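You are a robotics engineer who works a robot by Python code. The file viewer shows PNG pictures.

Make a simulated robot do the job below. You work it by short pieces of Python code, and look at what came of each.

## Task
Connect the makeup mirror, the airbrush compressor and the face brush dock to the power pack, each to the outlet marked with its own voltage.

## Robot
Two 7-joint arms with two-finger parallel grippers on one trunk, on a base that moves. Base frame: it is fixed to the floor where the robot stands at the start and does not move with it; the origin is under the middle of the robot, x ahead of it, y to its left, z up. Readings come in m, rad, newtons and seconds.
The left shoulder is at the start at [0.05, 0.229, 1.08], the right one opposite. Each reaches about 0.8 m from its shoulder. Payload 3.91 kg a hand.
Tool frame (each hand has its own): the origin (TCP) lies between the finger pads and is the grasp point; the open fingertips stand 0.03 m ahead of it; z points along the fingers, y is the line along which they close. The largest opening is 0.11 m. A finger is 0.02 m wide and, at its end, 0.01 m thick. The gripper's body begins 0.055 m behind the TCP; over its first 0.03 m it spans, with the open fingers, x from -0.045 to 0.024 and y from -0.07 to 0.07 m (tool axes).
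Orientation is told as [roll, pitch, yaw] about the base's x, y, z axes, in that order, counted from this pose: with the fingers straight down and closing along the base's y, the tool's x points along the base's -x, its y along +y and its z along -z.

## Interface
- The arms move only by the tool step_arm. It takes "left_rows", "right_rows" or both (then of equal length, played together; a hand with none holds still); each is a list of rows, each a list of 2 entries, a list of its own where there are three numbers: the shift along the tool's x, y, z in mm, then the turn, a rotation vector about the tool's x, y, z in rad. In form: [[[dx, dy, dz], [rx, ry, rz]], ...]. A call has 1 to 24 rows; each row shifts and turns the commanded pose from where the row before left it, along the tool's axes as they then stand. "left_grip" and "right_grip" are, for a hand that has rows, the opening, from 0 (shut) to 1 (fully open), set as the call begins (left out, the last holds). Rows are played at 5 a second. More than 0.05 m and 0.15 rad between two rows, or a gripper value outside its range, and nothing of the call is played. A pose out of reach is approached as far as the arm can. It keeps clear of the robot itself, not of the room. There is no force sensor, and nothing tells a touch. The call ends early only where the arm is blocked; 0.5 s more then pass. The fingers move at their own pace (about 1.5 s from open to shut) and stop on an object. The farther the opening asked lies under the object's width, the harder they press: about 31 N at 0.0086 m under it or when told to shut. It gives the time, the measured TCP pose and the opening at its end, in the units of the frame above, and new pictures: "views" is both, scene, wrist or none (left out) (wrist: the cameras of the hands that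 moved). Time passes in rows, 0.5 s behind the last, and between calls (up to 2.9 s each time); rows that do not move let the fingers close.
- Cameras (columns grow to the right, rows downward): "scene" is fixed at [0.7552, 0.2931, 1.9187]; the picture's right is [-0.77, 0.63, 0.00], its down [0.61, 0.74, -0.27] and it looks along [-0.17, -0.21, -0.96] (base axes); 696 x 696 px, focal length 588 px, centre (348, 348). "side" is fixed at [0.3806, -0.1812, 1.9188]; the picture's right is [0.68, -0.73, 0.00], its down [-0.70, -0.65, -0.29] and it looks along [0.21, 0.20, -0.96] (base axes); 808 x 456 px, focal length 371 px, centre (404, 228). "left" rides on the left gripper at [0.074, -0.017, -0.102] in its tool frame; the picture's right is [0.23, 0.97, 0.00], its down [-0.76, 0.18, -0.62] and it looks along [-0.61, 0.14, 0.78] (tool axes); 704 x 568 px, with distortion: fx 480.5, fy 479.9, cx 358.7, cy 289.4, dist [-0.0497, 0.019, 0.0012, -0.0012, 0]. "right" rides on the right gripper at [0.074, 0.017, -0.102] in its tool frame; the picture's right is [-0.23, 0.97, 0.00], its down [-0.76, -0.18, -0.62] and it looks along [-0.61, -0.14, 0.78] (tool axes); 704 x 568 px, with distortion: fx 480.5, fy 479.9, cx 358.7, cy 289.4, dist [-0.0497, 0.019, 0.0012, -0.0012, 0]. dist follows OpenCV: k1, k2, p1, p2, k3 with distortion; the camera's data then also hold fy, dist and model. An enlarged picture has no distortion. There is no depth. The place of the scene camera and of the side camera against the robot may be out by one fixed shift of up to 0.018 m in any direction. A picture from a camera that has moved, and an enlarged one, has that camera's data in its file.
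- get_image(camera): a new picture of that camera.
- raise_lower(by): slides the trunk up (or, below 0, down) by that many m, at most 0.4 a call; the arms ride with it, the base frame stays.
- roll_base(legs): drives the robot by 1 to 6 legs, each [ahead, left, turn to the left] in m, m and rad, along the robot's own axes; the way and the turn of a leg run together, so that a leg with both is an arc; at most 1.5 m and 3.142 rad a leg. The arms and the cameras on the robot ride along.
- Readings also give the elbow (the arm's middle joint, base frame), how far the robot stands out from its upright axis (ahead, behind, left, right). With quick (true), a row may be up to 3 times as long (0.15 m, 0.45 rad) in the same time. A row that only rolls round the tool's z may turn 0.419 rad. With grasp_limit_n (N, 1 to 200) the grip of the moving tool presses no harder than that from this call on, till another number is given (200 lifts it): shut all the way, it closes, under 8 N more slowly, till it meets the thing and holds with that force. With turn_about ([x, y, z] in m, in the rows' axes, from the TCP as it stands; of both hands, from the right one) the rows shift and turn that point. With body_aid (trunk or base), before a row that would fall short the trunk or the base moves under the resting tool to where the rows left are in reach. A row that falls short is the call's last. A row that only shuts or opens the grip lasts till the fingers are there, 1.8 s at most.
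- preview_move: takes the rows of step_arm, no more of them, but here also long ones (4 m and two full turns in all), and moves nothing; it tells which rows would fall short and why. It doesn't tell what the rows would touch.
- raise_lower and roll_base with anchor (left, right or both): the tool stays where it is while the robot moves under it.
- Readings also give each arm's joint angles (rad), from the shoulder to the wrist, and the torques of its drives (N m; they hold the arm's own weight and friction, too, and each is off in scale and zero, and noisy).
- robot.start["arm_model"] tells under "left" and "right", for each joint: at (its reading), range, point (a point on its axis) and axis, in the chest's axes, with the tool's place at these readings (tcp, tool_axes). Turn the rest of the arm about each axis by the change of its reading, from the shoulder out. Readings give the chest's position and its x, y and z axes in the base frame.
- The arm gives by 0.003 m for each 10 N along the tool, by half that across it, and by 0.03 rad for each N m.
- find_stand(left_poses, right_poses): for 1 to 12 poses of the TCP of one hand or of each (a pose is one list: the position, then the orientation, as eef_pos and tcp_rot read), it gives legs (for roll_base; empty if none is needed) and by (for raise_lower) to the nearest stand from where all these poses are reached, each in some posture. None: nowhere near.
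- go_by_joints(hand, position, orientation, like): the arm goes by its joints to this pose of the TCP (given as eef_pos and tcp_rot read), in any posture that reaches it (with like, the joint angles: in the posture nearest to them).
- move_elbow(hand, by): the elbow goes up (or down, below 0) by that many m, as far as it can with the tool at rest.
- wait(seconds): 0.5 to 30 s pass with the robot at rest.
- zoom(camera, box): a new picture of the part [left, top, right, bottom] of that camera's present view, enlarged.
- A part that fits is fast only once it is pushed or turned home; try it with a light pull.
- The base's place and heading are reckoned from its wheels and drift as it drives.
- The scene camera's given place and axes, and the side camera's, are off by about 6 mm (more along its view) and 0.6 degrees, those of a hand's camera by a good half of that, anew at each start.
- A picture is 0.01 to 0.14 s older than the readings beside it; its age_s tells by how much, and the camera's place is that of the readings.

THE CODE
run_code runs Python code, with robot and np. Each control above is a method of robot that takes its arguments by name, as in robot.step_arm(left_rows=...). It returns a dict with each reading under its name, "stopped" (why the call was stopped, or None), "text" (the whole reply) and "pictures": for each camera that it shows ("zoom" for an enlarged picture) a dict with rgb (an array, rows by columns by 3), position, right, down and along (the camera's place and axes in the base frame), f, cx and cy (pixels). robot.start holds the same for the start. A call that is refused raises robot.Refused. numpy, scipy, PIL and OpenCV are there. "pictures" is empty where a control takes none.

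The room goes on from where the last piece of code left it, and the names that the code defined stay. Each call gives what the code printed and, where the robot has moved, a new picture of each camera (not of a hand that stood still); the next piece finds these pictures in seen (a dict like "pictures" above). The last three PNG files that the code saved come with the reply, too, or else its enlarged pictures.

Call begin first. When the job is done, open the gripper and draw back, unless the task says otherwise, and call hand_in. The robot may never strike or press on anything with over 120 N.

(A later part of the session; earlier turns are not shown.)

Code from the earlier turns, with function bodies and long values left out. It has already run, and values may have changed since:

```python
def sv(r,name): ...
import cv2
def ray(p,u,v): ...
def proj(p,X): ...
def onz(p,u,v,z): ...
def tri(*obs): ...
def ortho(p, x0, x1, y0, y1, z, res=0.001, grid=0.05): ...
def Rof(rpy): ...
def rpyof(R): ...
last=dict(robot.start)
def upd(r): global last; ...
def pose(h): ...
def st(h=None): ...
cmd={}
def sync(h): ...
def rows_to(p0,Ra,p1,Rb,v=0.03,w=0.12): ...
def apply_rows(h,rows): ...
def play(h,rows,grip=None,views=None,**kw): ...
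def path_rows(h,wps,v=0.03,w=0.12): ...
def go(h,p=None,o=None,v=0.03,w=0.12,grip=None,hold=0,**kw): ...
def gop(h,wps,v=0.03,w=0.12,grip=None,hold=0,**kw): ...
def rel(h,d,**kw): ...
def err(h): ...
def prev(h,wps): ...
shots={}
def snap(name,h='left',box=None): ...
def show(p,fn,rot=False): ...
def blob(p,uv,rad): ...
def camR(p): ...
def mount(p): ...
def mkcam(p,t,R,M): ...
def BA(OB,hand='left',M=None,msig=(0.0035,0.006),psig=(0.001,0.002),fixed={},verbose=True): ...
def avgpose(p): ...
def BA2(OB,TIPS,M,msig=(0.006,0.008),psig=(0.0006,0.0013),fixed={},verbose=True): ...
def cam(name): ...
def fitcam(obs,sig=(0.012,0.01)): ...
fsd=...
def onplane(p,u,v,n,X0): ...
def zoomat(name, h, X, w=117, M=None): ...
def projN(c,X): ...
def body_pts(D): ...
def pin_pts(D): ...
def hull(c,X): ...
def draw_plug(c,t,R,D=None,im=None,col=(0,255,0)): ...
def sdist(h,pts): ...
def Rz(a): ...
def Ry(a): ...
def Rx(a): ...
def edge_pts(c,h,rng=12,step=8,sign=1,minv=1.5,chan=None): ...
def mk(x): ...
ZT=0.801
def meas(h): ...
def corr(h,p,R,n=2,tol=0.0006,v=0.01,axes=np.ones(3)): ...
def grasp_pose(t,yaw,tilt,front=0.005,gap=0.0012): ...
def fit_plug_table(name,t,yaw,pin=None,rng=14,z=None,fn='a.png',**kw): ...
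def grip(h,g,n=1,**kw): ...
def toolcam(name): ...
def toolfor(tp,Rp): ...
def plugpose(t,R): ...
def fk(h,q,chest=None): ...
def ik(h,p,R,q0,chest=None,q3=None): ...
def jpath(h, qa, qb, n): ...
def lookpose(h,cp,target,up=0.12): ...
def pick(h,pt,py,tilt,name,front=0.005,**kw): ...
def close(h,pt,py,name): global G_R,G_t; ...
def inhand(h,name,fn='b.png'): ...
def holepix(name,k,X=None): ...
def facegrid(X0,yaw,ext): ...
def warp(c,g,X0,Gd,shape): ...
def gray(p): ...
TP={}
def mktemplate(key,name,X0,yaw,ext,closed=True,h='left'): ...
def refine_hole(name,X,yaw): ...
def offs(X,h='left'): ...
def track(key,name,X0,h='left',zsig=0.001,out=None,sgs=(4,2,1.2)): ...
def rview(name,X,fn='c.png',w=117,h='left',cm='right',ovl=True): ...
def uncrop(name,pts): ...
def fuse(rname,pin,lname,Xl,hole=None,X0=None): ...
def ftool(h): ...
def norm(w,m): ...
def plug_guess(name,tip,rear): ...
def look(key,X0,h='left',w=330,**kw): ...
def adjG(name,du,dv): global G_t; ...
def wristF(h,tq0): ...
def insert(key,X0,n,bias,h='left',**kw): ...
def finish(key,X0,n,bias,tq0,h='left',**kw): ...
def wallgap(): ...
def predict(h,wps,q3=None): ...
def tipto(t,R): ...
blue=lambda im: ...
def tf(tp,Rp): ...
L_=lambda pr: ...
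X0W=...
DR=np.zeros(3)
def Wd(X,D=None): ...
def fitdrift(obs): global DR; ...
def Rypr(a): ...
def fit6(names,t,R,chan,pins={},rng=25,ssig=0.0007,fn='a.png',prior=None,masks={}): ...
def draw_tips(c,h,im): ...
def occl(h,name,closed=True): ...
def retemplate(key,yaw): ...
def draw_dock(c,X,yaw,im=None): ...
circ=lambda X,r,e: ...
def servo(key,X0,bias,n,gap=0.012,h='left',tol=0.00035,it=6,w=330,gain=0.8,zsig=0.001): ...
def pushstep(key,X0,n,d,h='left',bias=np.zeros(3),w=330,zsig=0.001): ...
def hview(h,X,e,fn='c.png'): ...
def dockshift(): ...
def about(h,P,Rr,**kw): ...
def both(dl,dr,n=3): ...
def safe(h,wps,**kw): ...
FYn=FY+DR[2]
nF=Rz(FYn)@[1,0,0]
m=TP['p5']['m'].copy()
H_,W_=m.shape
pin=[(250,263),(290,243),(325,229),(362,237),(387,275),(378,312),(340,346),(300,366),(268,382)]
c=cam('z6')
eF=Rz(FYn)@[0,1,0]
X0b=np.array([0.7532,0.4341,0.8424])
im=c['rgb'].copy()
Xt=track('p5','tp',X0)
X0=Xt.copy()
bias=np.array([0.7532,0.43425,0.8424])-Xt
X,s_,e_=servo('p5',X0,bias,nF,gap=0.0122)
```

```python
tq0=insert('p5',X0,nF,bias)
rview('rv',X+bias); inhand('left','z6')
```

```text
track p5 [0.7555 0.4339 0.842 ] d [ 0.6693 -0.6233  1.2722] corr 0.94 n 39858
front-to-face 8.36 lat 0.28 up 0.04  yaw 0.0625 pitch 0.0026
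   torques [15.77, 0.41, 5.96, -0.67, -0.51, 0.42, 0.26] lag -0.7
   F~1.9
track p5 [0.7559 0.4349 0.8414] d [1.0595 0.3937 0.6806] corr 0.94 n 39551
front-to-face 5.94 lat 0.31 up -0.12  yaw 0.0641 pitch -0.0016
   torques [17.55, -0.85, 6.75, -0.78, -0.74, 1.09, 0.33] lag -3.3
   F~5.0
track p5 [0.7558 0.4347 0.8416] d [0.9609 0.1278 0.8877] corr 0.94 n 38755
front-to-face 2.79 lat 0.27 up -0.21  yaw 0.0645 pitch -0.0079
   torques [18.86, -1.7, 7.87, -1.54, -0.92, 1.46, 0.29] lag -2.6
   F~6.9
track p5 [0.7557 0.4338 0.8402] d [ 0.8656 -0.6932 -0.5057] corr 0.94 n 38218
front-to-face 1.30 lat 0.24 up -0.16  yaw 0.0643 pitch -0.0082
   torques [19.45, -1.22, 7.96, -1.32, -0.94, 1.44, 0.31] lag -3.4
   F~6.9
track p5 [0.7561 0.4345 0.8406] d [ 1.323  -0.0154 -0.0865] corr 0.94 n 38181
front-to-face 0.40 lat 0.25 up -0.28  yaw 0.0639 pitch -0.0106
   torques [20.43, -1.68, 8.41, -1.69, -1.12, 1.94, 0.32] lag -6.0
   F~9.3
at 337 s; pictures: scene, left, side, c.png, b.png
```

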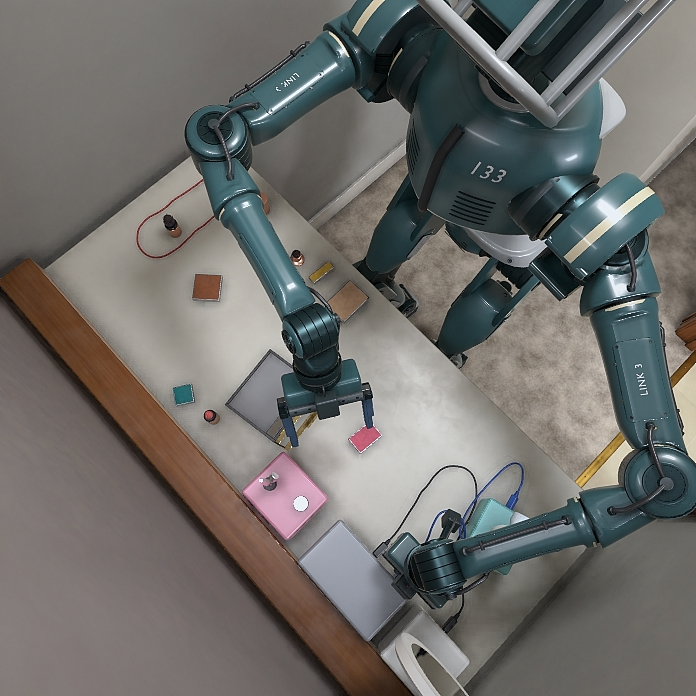

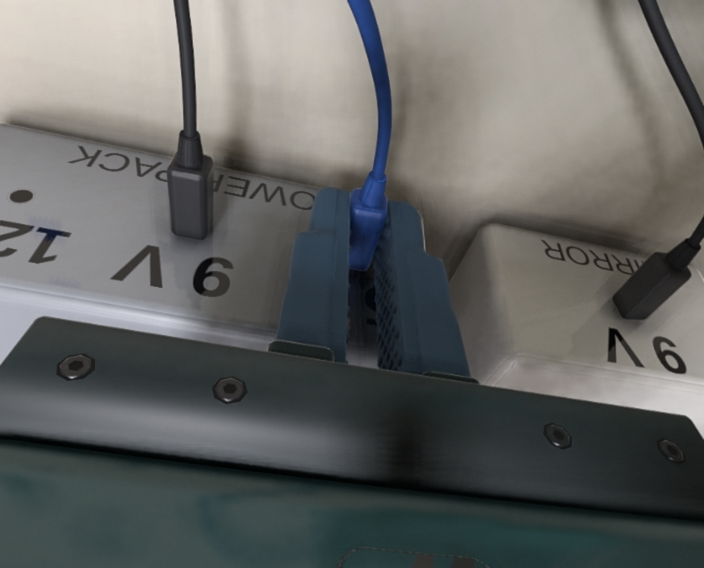

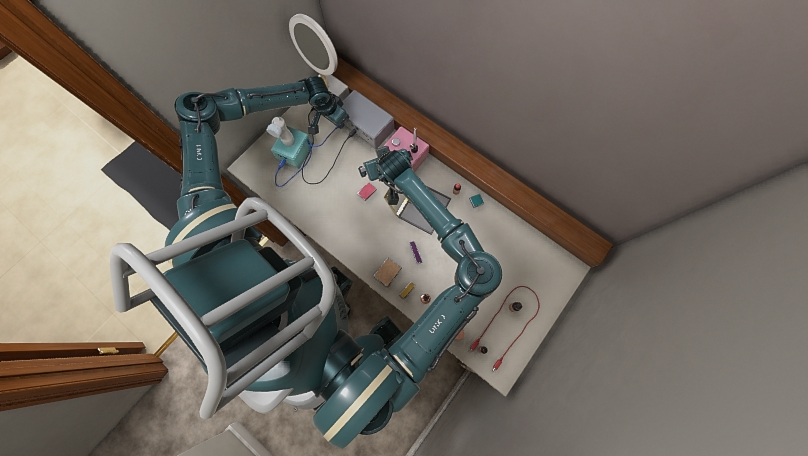

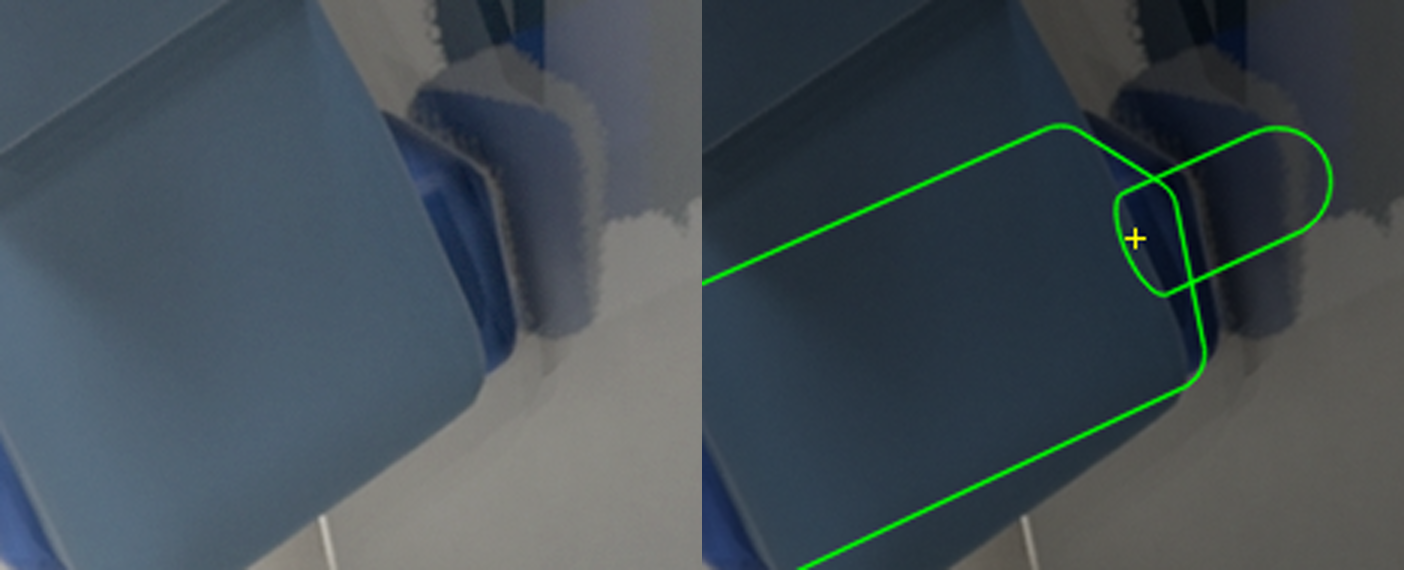

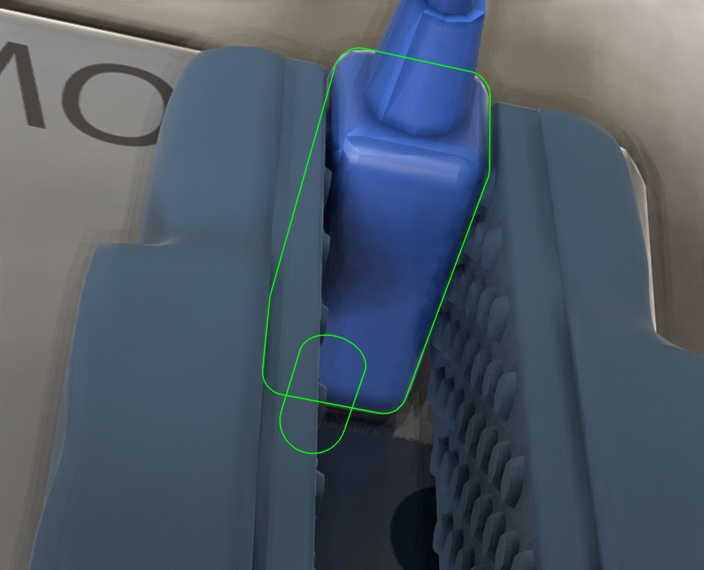

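```python
s_,X=pushstep('p5',X0,nF,0.002,'left',bias);print('F',wristF('left',tq0))
s_=finish('p5',X0,nF,bias,tq0)
rview('rv',X+bias)
```

```text
track p5 [0.7558 0.435  0.8407] d [1.0188 0.44   0.0289] corr 0.94 n 38321
front-to-face 0.40 lat 0.21 up -0.32  yaw 0.0602 pitch -0.0161
   torques [22.21, -1.8, 9.39, -2.95, -1.88, 2.55, 0.4] lag -7.9
F 13.921516438013759
track p5 [0.7566 0.435  0.8409] d [1.7952 0.4788 0.2418] corr 0.94 n 38386
front-to-face 0.46 lat 0.23 up -0.19  yaw 0.0629 pitch 0.0073
   torques [14.76, -0.22, 4.8, 0.05, 0.17, -0.26, 0.3] lag 0.4
   F~3.0 (pull)
track p5 [0.7557 0.435  0.8411] d [0.8737 0.459  0.3878] corr 0.94 n 38367
front-to-face 0.49 lat 0.25 up -0.19  yaw 0.0652 pitch 0.0059
   torques [14.37, -0.57, 4.73, 0.87, 0.35, -0.02, 0.32] lag -1.2
   F~3.3
at 341 s; pictures: scene, side, c.png
```

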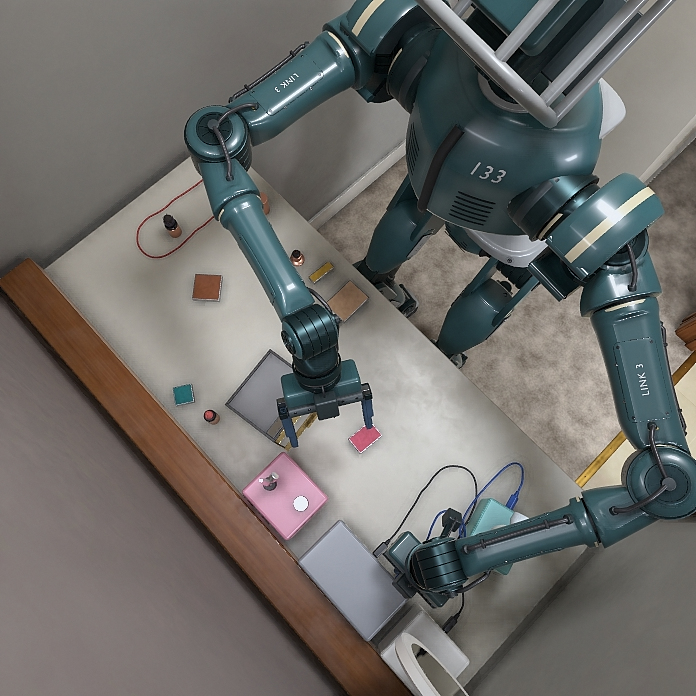

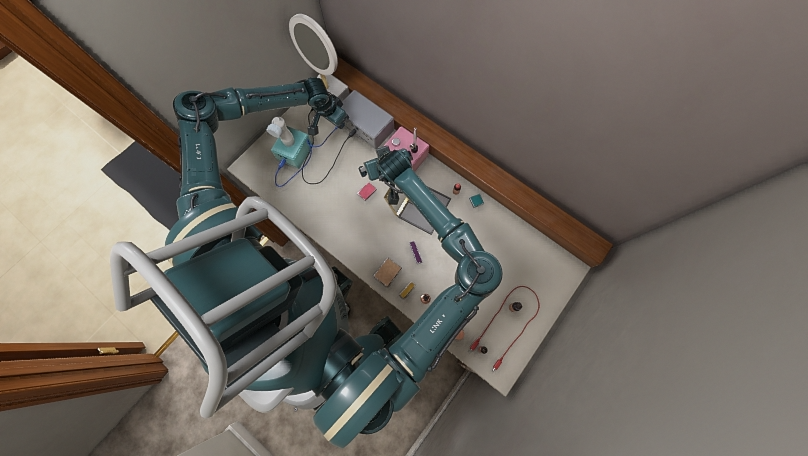

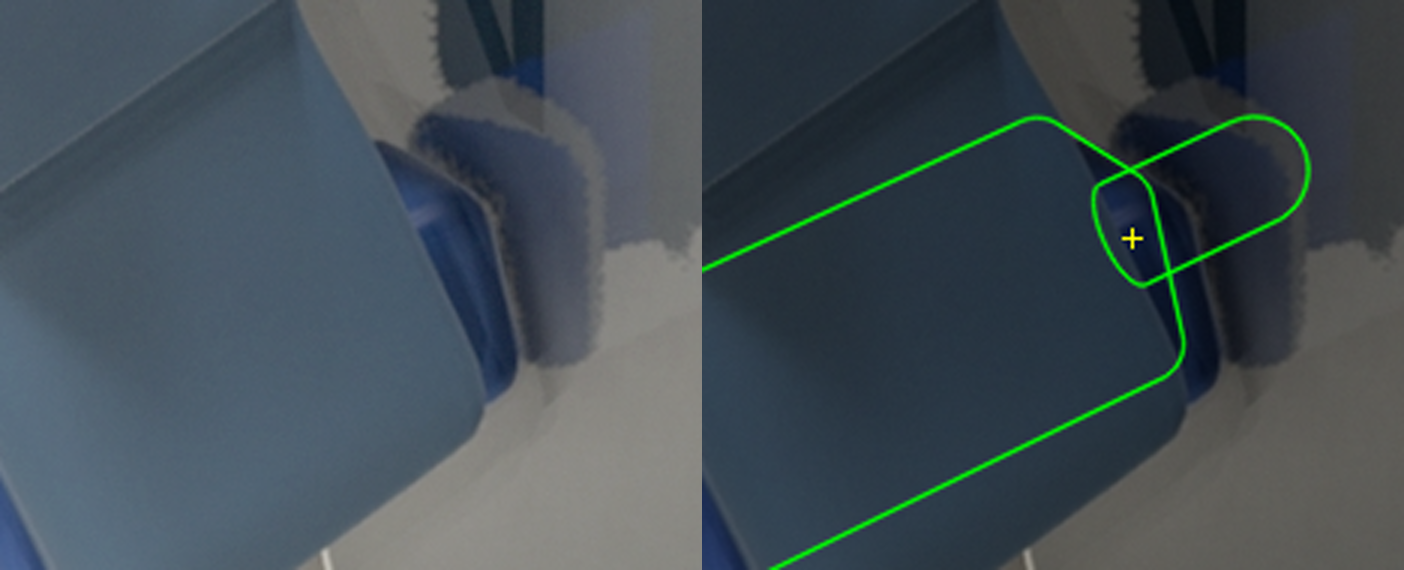

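```python
grip('left',0.27,n=2)
p,R=cmd['left'];go('left',p-0.03*R[:,2],None,v=0.008)
rel('left',[-0.01,0,0.06],v=0.02,hold=1); st()
zoomat('k1','right',(Wd(X0W['p5'])+Wd(X0W['p9']))/2,w=170); show(shots['k1'],'a.png',rot=True)
```

```text
left [0.7196, 0.4329, 0.9568] [-0.003, -0.203, 0.073] op 0.0299 elb [0.4016, 0.5276, 1.1831] q [1.627, 1.204, -1.761, 1.597, 1.494, -1.253, 0.497]
right [0.6844, 0.1712, 0.9934] [-0.004, -0.548, 1.121] op 0.1096 elb [0.5708, -0.209, 1.1801] q [1.571, 0.051, -1.649, 1.464, -1.74, 0.97, -2.803]
base [0.2118, 0.0205, -0.014] chest [0.2129, 0.0212, 1.1809] out [0.539, 0.295, 0.572, 0.295] t 344.8
at 345 s; pictures: scene, left, side, a.png
```

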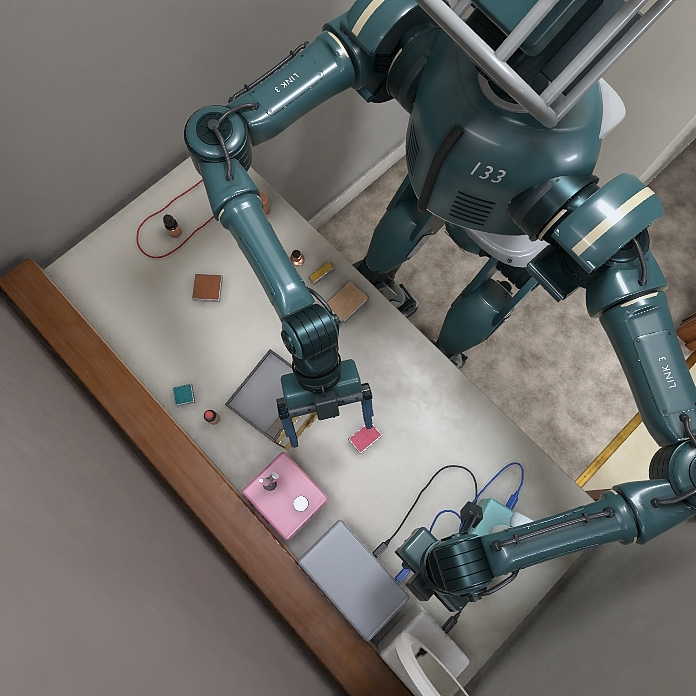

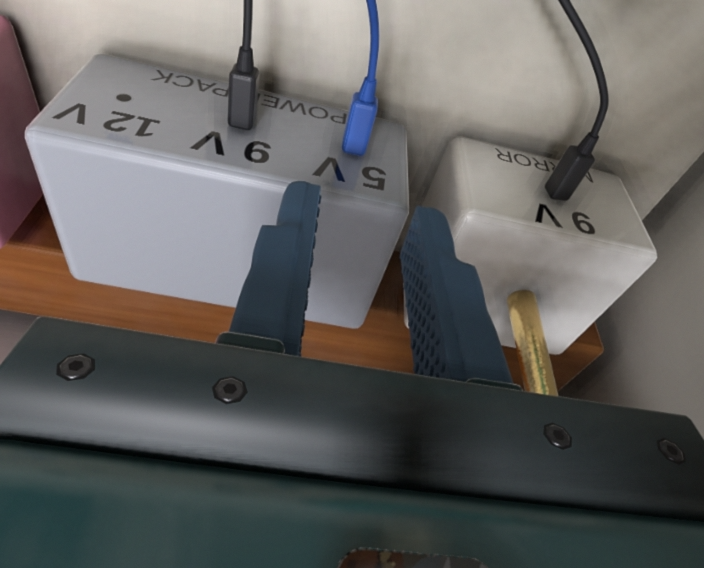

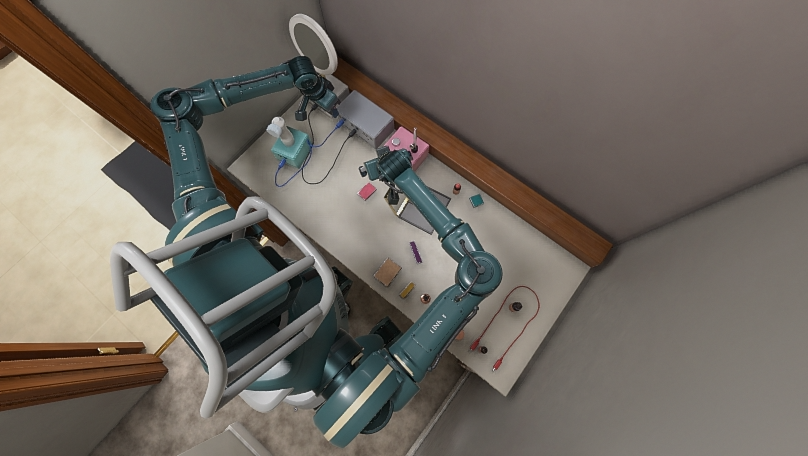

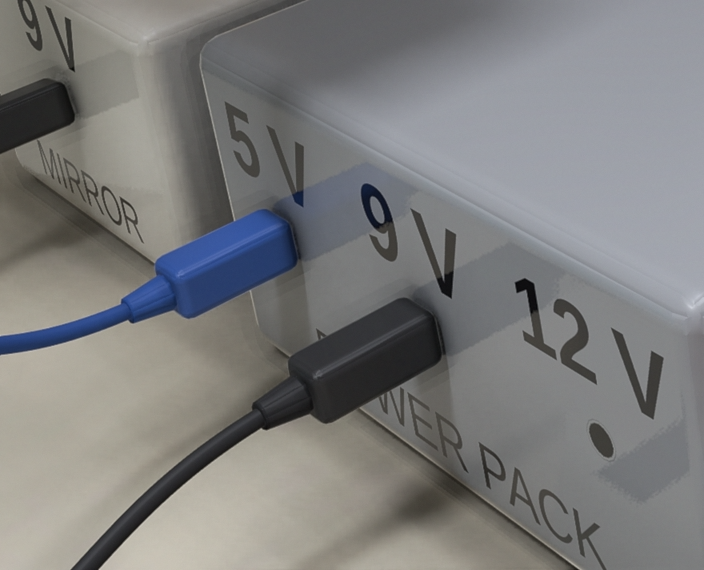

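```python
snap('sd1','side',[430,250,590,410]); show(shots['sd1'],'b.png')
r=robot.get_image(camera='side')['pictures']['side']
show(ortho(fsd(r),0.38,0.95,-0.55,0.35,ZT+0.003,res=0.0008),'a.png')
for j in robot.start['arm_model']['right']['joints'] if 'joints' in robot.start['arm_model']['right'] else [robot.start['arm_model']['right']]: print(j)
```

```text
return lambda p:adj(p,r.x)

{'at': [1.9422, 0.78226, -1.26676, 1.86663, -1.11439, 2.00992, -1.91183], 'range': [[-1.15192, 2.96706], [-0.40143, 2.56563], [-2.56563, 2.56563], [0.03491, 2.51327], [-2.86234, 2.86234], [-2.00713, 2.00713], [-3.00197, 3.00197]], 'point': [[0.05, -0.1646, 0.0], [0.05, -0.229, 0.0], [0.1115, -0.2946, 0.0239], [0.2653, -0.434, 0.0903], [0.31, -0.3616, 0.1391], [0.3718, -0.1876, 0.2259], [0.3718, -0.1876, 0.1709]], 'axis': [[0.0, -1.0, 0.0], [0.363, 0.0, -0.9318], [0.661, -0.7049, 0.2575], [-0.543, -0.2124, 0.8124], [0.3028, 0.8529, 0.4253], [-0.9424, 0.3346, 0.0], [0.0, 0.0002, -1.0]], 'slides': [False, False, False, False, False, False, False], 'tcp': [0.3718, -0.1876, 0.0359], 'tool_axes': [[-1.0, 0.0002, 0.0], [0.0002, 1.0, 0.0002], [0.0, 0.0002, -1.0]]}
at 345 s; pictures: b.png, a.png
```

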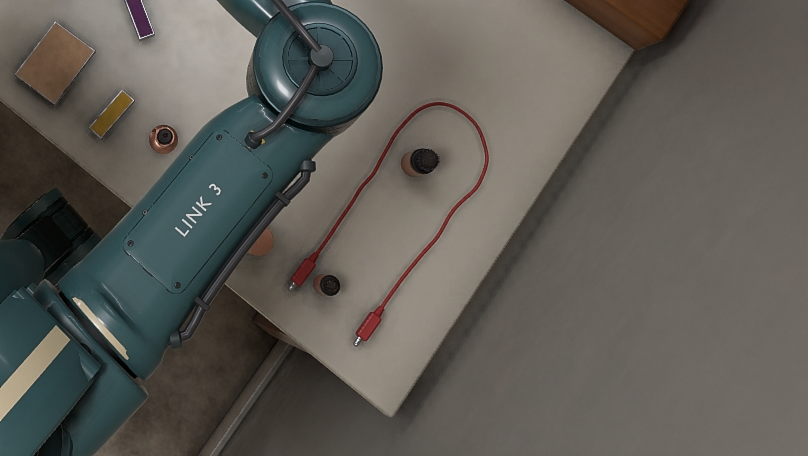

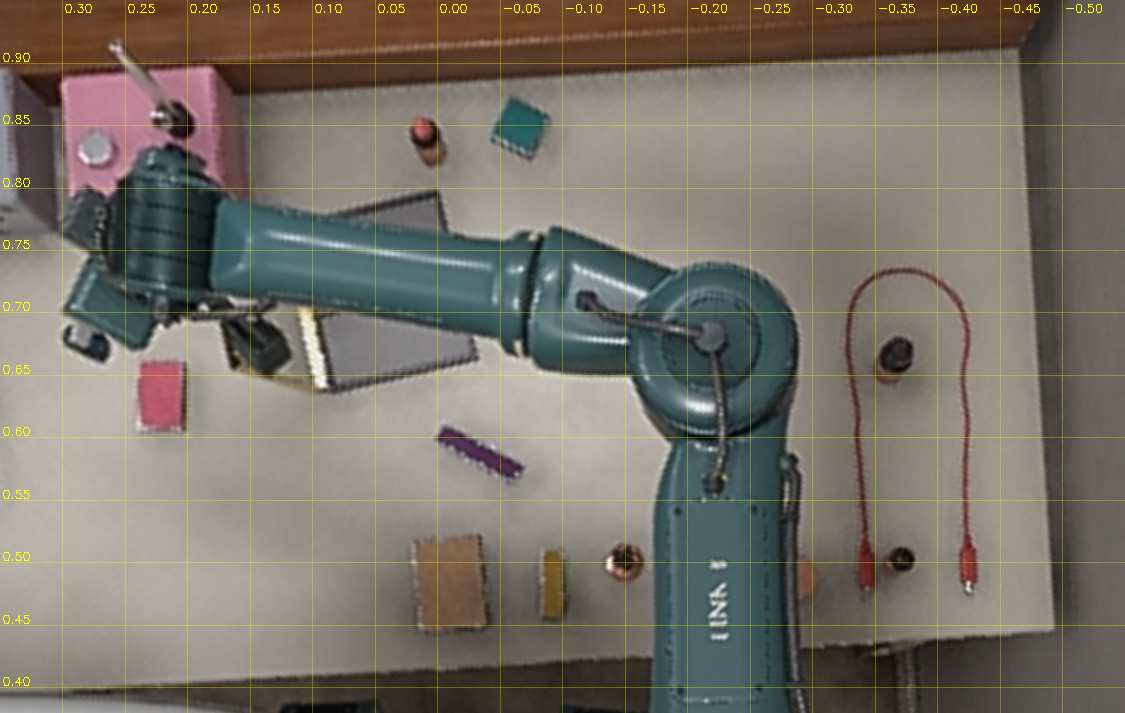

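```python
safe('right',[((0.68,0.14,1.07),[0,-0.5,1.0]),((0.73,-0.04,1.08),[0,-0.15,0.0])],v=0.025);print(np.round(last['right_elbow'],3),wallgap())
safe('left',[((0.70,0.40,0.975),[0,-0.2,0.07]),((0.69,0.275,0.955),[0,-0.25,0.0])],v=0.02,grip=0,hold=2);st()
snap('la','left');
print(proj(cam('la'),Wd(X0W['air'])),proj(cam('la'),Wd(X0W['p12'])))
```

```text
[ 0.547 -0.296  1.258] (0.045500000000000096, 0.16150000000000003)
left [0.6881, 0.2736, 0.9549] [0.002, -0.248, -0.003] op 0.0002 elb [0.4505, 0.4991, 1.187] q [1.573, 1.014, -1.733, 1.929, 1.307, -1.278, 0.977]
right [0.7316, -0.0386, 1.082] [-0.004, -0.148, 0.005] op 0.1096 elb [0.5497, -0.2954, 1.2628] q [1.826, 0.333, -1.677, 1.45, -1.463, 1.515, -2.051]
base [0.2118, 0.0205, -0.014] chest [0.2124, 0.0204, 1.1879] out [0.556, 0.295, 0.547, 0.374] t 350.3
[206.4657 169.8936] [430.623  215.0983]
at 350 s; pictures: scene, right, left, side
```

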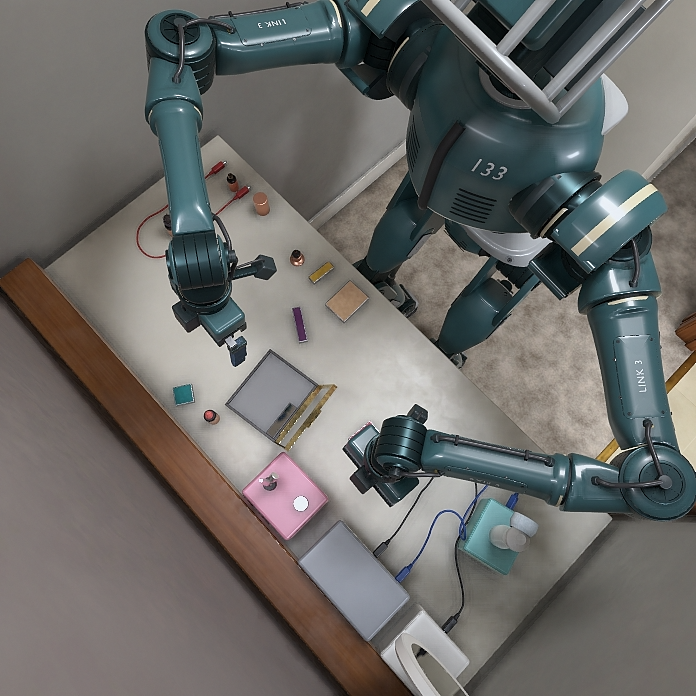

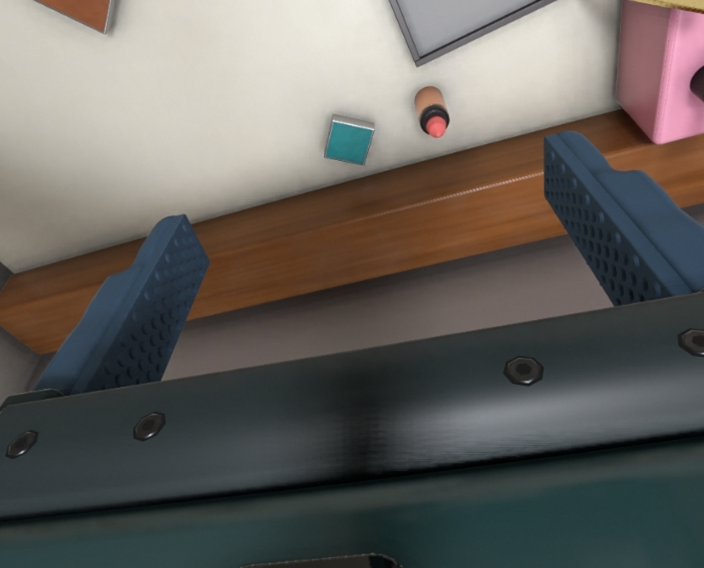

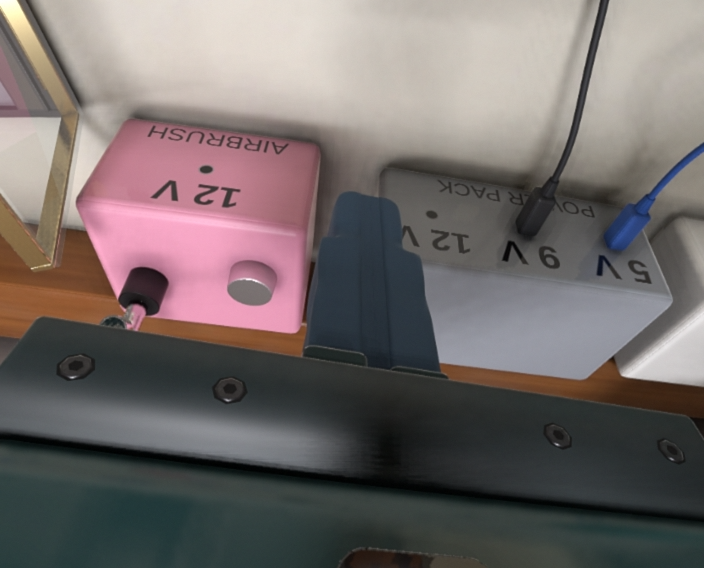

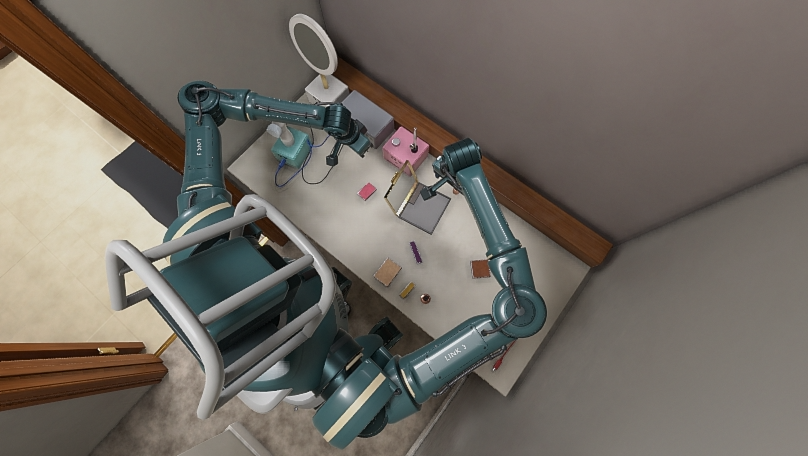

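```python
Xa=Wd(X0W['air'])
zoomat('ta','left',Xa,w=260);Xa=refine_hole('ta',Xa,FYn);print(Xa)
T=mktemplate('air','ta',Xa,FYn,(-0.045,0.045,-0.032,0.028))
show(cv2.resize((255-np.clip(T*400,0,255)).astype(np.uint8),None,fx=1.5,fy=1.5),'a.png')
c=cam('ta');im=c['rgb'].copy()
eF=Rz(FYn)@[0,1,0]
for dz in (-0.0405,-0.028,0.0,0.012,0.025,0.034):
    a=projN(c,np.array([Xa+[0,0,dz]+eF*t for t in np.linspace(-0.055,0.055,12)]))
    cv2.polylines(im,[np.round(a*16).astype(np.int32)],False,(0,255,0),1,cv2.LINE_AA,4)
show(im,'b.png',rot=True)
# p12 template: mask where the 9 V plug now stands
m=TP['p12']['m'].copy();H_,W_=m.shape;TP['p12']['m0']=m.copy();print(m.shape)
show(cv2.resize((255-np.clip(TP['p12']['T']*400,0,255)).astype(np.uint8),None,fx=1.5,fy=1.5),'c.png')
```

```text
[0.7624 0.2    0.841 ]
(300, 420)
at 350 s; pictures: a.png, b.png, c.png
```

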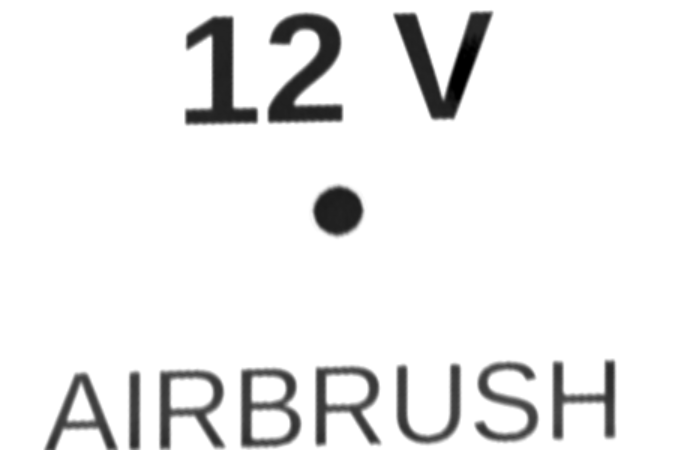

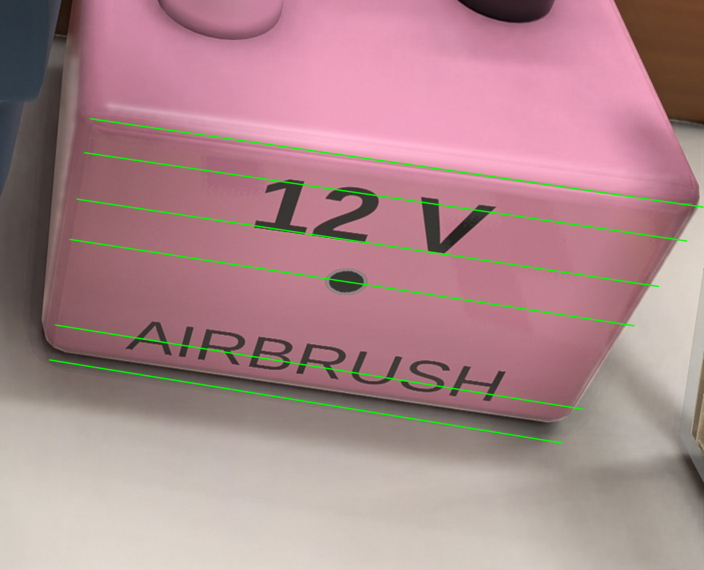

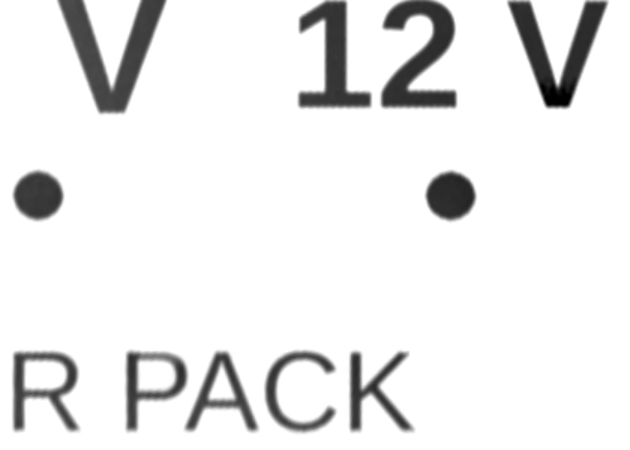

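```python
best=[]
for yw in np.arange(0.06,0.11,0.005):
    T=mktemplate('air','ta',Xa,yw,(-0.045,0.045,-0.036,0.028))
    pr=T.sum(1);best.append((np.sum(np.diff(pr)**2),yw))
print([(round(a),round(b,3)) for a,b in best]);AY=max(best)[1]
T=mktemplate('air','ta',Xa,AY,(-0.045,0.045,-0.034,0.028))
show(cv2.resize((255-np.clip(T*400,0,255)).astype(np.uint8),None,fx=1.5,fy=1.5),'a.png')
AYW=AY-DR[2]
m=TP['p12']['m0'].copy();H_,W_=m.shape;m[int(H_*0.28):,:int(W_*0.19)]=False;TP['p12']['m']=m
# bottle heights
s1=robot.get_image(camera='scene')['pictures']['scene']
snap('sc2','scene',[130,150,290,310]);show(shots['sc2'],'b.png')
predict('left',[((0.70,0.26,1.06),[0,-0.2,0.0]),((0.77,0.21,1.15),[0,-0.2,0.0])])
ch=(np.array([0.212,0.13,1.188]),Rz(-0.014))
q=np.array(last['right_joint angles'])
for p,o in [((0.73,0.07,1.08),[0,-0.15,0]),((0.735,-0.15,1.05),[0,0,-0.8]),((0.735,-0.378,0.95),[0,0,-1.57]),((0.735,-0.378,0.831),[0,0,-1.57]),((0.66,-0.37,0.98),[0,0,-1.57]),((0.58,-0.36,1.13),[0,0,-1.57]),((0.58,-0.36,1.22),[0,0,-1.57]),((0.55,-0.2,1.22),[0,0,-1.57]),((0.52,0.0,1.22),[0,0,-1.57]),((0.52,0.3,1.12),[0,0,-3.14]),((0.5,0.06,0.83),[0,0,-3.14])]:
    q,e,el=ik('right',np.array(p),Rof(o),q,chest=ch,q3=-1.65);print(p,q.round(2),round(e,3),el.round(3))
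```

```text
[(3487, np.float64(0.06)), (4342, np.float64(0.065)), (5625, np.float64(0.07)), (8316, np.float64(0.075)), (13040, np.float64(0.08)), (15689, np.float64(0.085)), (12489, np.float64(0.09)), (7953, np.float64(0.095)), (5557, np.float64(0.1)), (4423, np.float64(0.105))]
[0.7  0.26 1.06] q [ 1.84  0.94 -1.73  1.84  1.58 -1.46  0.91] err 0.000 elbow [0.462 0.484 1.239] wrist [0.662 0.26  1.246]
[0.77 0.21 1.15] q [ 1.98  0.62 -1.73  1.41  1.74 -1.56  0.79] err 0.000 elbow [0.511 0.409 1.29 ] wrist [0.732 0.21  1.336]
(0.73, 0.07, 1.08) [ 1.81  0.34 -1.65  1.46 -1.48  1.53 -2.04] 0.0 [ 0.549 -0.189  1.256]
(0.735, -0.15, 1.05) [ 1.73  0.8  -1.65  1.46 -1.46  1.62 -1.7 ] 0.0 [ 0.482 -0.312  1.223]
(0.735, -0.378, 0.95) [ 1.51  1.01 -1.65  1.01 -1.53  1.45 -1.59] 0.0 [ 0.437 -0.354  1.176]
(0.735, -0.378, 0.831) [ 1.27  0.89 -1.65  0.81 -1.49  1.21 -1.67] 0.0 [ 0.457 -0.331  1.124]
(0.66, -0.37, 0.98) [ 1.59  1.29 -1.65  1.45 -1.56  1.51 -1.43] 0.0 [ 0.361 -0.393  1.188]
(0.58, -0.36, 1.13) [ 2.03  1.46 -1.65  1.69 -1.47  1.94 -1.33] 0.0 [ 0.304 -0.406  1.211]
(0.58, -0.36, 1.22) [ 2.23  1.32 -1.65  1.52 -1.42  2.14 -1.35] 0.0 [ 0.331 -0.396  1.246]
(0.55, -0.2, 1.22) [ 2.29  1.2  -1.65  1.93 -1.09  2.02 -0.75] 0.0 [ 0.355 -0.383  1.273]
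(0.52, 0.0, 1.22) [ 2.35  0.69 -1.65  2.03 -0.85  1.68 -0.24] 0.0 [ 0.437 -0.285  1.363]
(0.52, 0.3, 1.12) [ 2.1  -0.28 -1.65  1.4  -1.02  1.45  1.6 ] 0.0 [0.513 0.    1.335]
(0.5, 0.06, 0.83) [ 1.04  0.52 -1.65  2.12 -2.15  1.53  1.61] 0.0 [ 0.496 -0.24   1.044]
at 350 s; pictures: a.png, b.png
```

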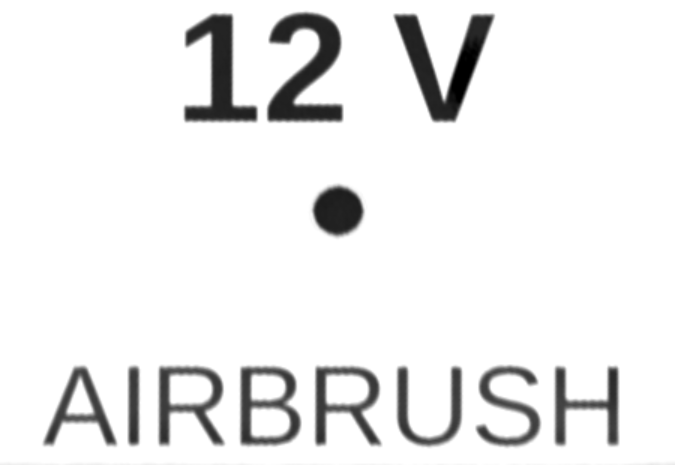

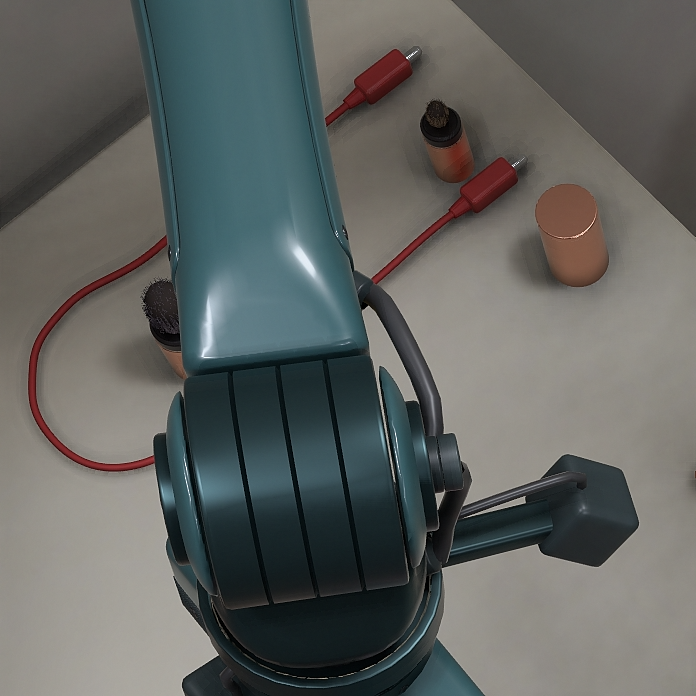

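```python
safe('right',[((0.74,-0.08,1.08),[0,-0.1,-0.4])],v=0.025);print(np.round(last['right_elbow'],3),wallgap())
safe('left',[((0.69,0.27,1.06),[0,-0.2,0.0]),((0.77,0.21,1.15),[0,-0.2,0.0])],v=0.025,hold=1);st();print(wallgap())
if wallgap()[0]>0.14:
    r=upd(robot.roll_base(legs=[[-0.0015,0.11,0]]));sync('left');sync('right');st();print(wallgap())
```

```text
[ 0.545 -0.311  1.258] (0.0685, 0.14250000000000002)
left [0.7694, 0.2094, 1.149] [0.002, -0.201, 0.0] op 0.0002 elb [0.5192, 0.4091, 1.262] q [1.864, 0.618, -1.532, 1.4, 1.627, -1.677, 0.801]
right [0.7418, -0.0795, 1.08] [0.002, -0.102, -0.399] op 0.1096 elb [0.5426, -0.3123, 1.2578] q [1.841, 0.389, -1.698, 1.407, -1.421, 1.571, -1.754]
base [0.2118, 0.0206, -0.014] chest [0.2124, 0.0219, 1.1809] out [0.587, 0.295, 0.456, 0.393] t 354.4
(0.1604, 0.1426)
left [0.7695, 0.3219, 1.1493] [0.002, -0.201, 0.002] op 0.0002 elb [0.5196, 0.5218, 1.2583] q [1.864, 0.62, -1.532, 1.401, 1.627, -1.676, 0.801]
right [0.7413, 0.0337, 1.0806] [0.002, -0.102, -0.399] op 0.1096 elb [0.5414, -0.1994, 1.2604] q [1.841, 0.389, -1.696, 1.407, -1.421, 1.571, -1.754]
base [0.2094, 0.1334, -0.013] chest [0.212, 0.1332, 1.1818] out [0.587, 0.295, 0.457, 0.393] t 356.3
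(0.046599999999999975, 0.25539999999999996)
at 356 s; pictures: scene, right, left, side
```

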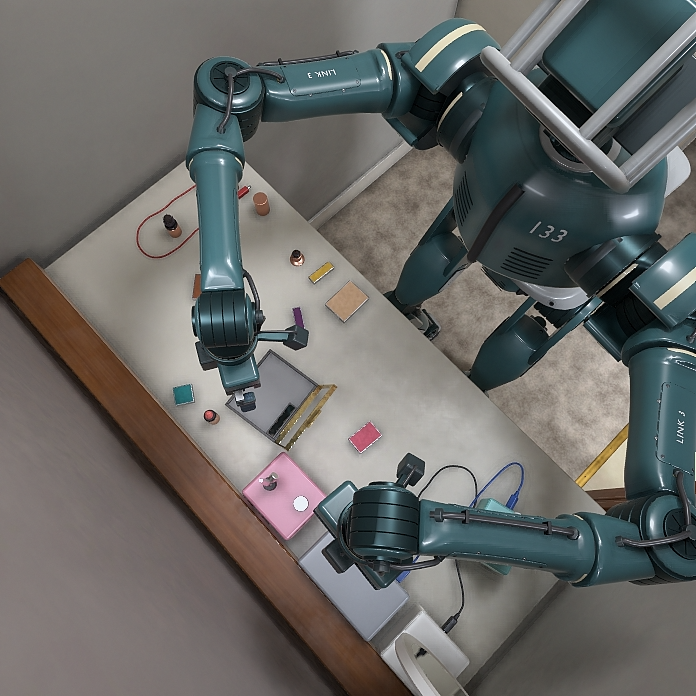

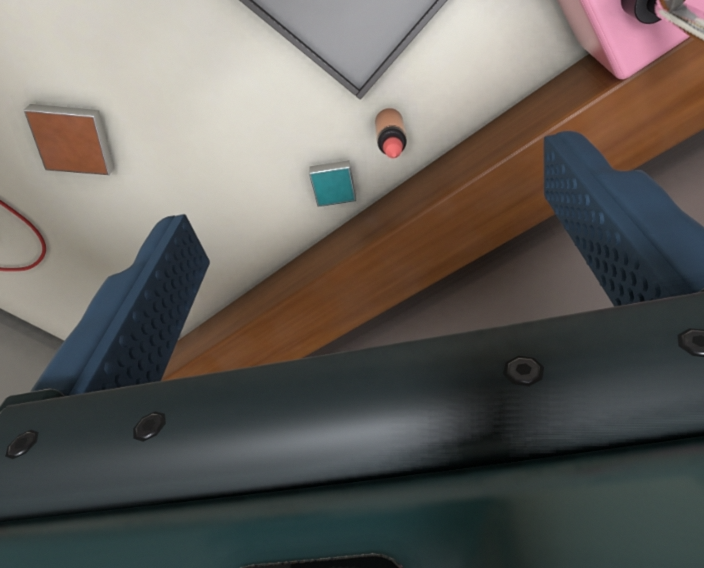

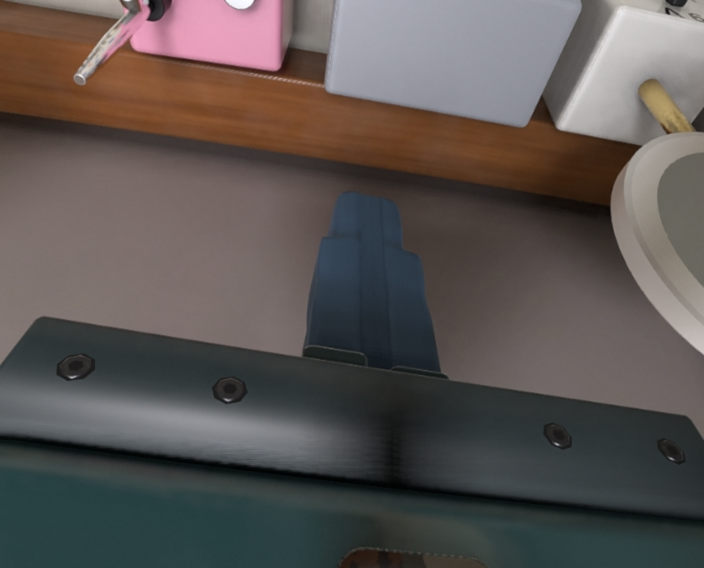

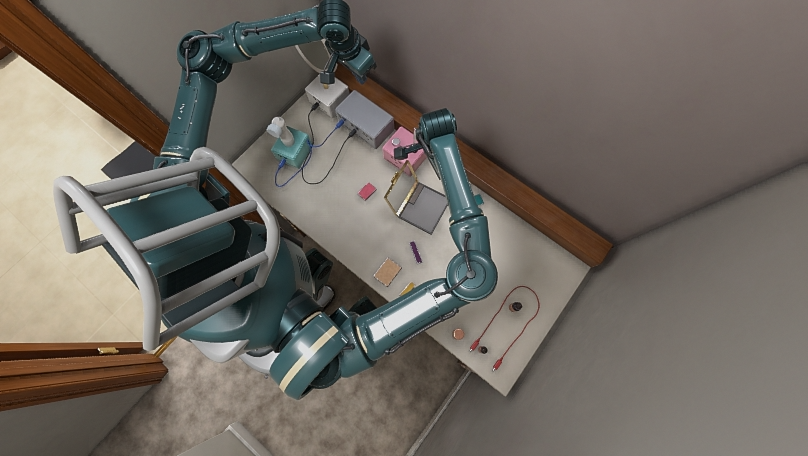

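```python
for w in [((0.735,-0.12,1.06),[0,-0.05,-1.0]),((0.72,-0.28,1.02),[0,0,-1.5])]:
    safe('right',[w],v=0.025,grip=0.3,hold=1); print(np.round(last['right_elbow'],3),np.round(last['right_joint angles'],2),np.round(wallgap(),3))
snap('u1','right')
safe('right',[((0.735,-0.37,0.96),[0,0,-1.5])],v=0.02,hold=1); print(np.round(last['right_elbow'],3),np.round(last['right_joint angles'],2),np.round(wallgap(),3))
snap('u2','right'); show(shots['u1'],'a.png')
```

```text
[ 0.491 -0.295  1.239] [ 1.82  0.75 -1.74  1.49 -1.44  1.6  -1.42] [0.047 0.156]
[ 0.427 -0.355  1.214] [ 1.8   1.03 -1.83  1.38 -1.44  1.54 -1.32] [0.047 0.101]
[ 0.441 -0.352  1.189] [ 1.64  1.   -1.83  1.03 -1.44  1.43 -1.64] [0.047 0.102]
at 362 s; pictures: scene, right, side, a.png
```

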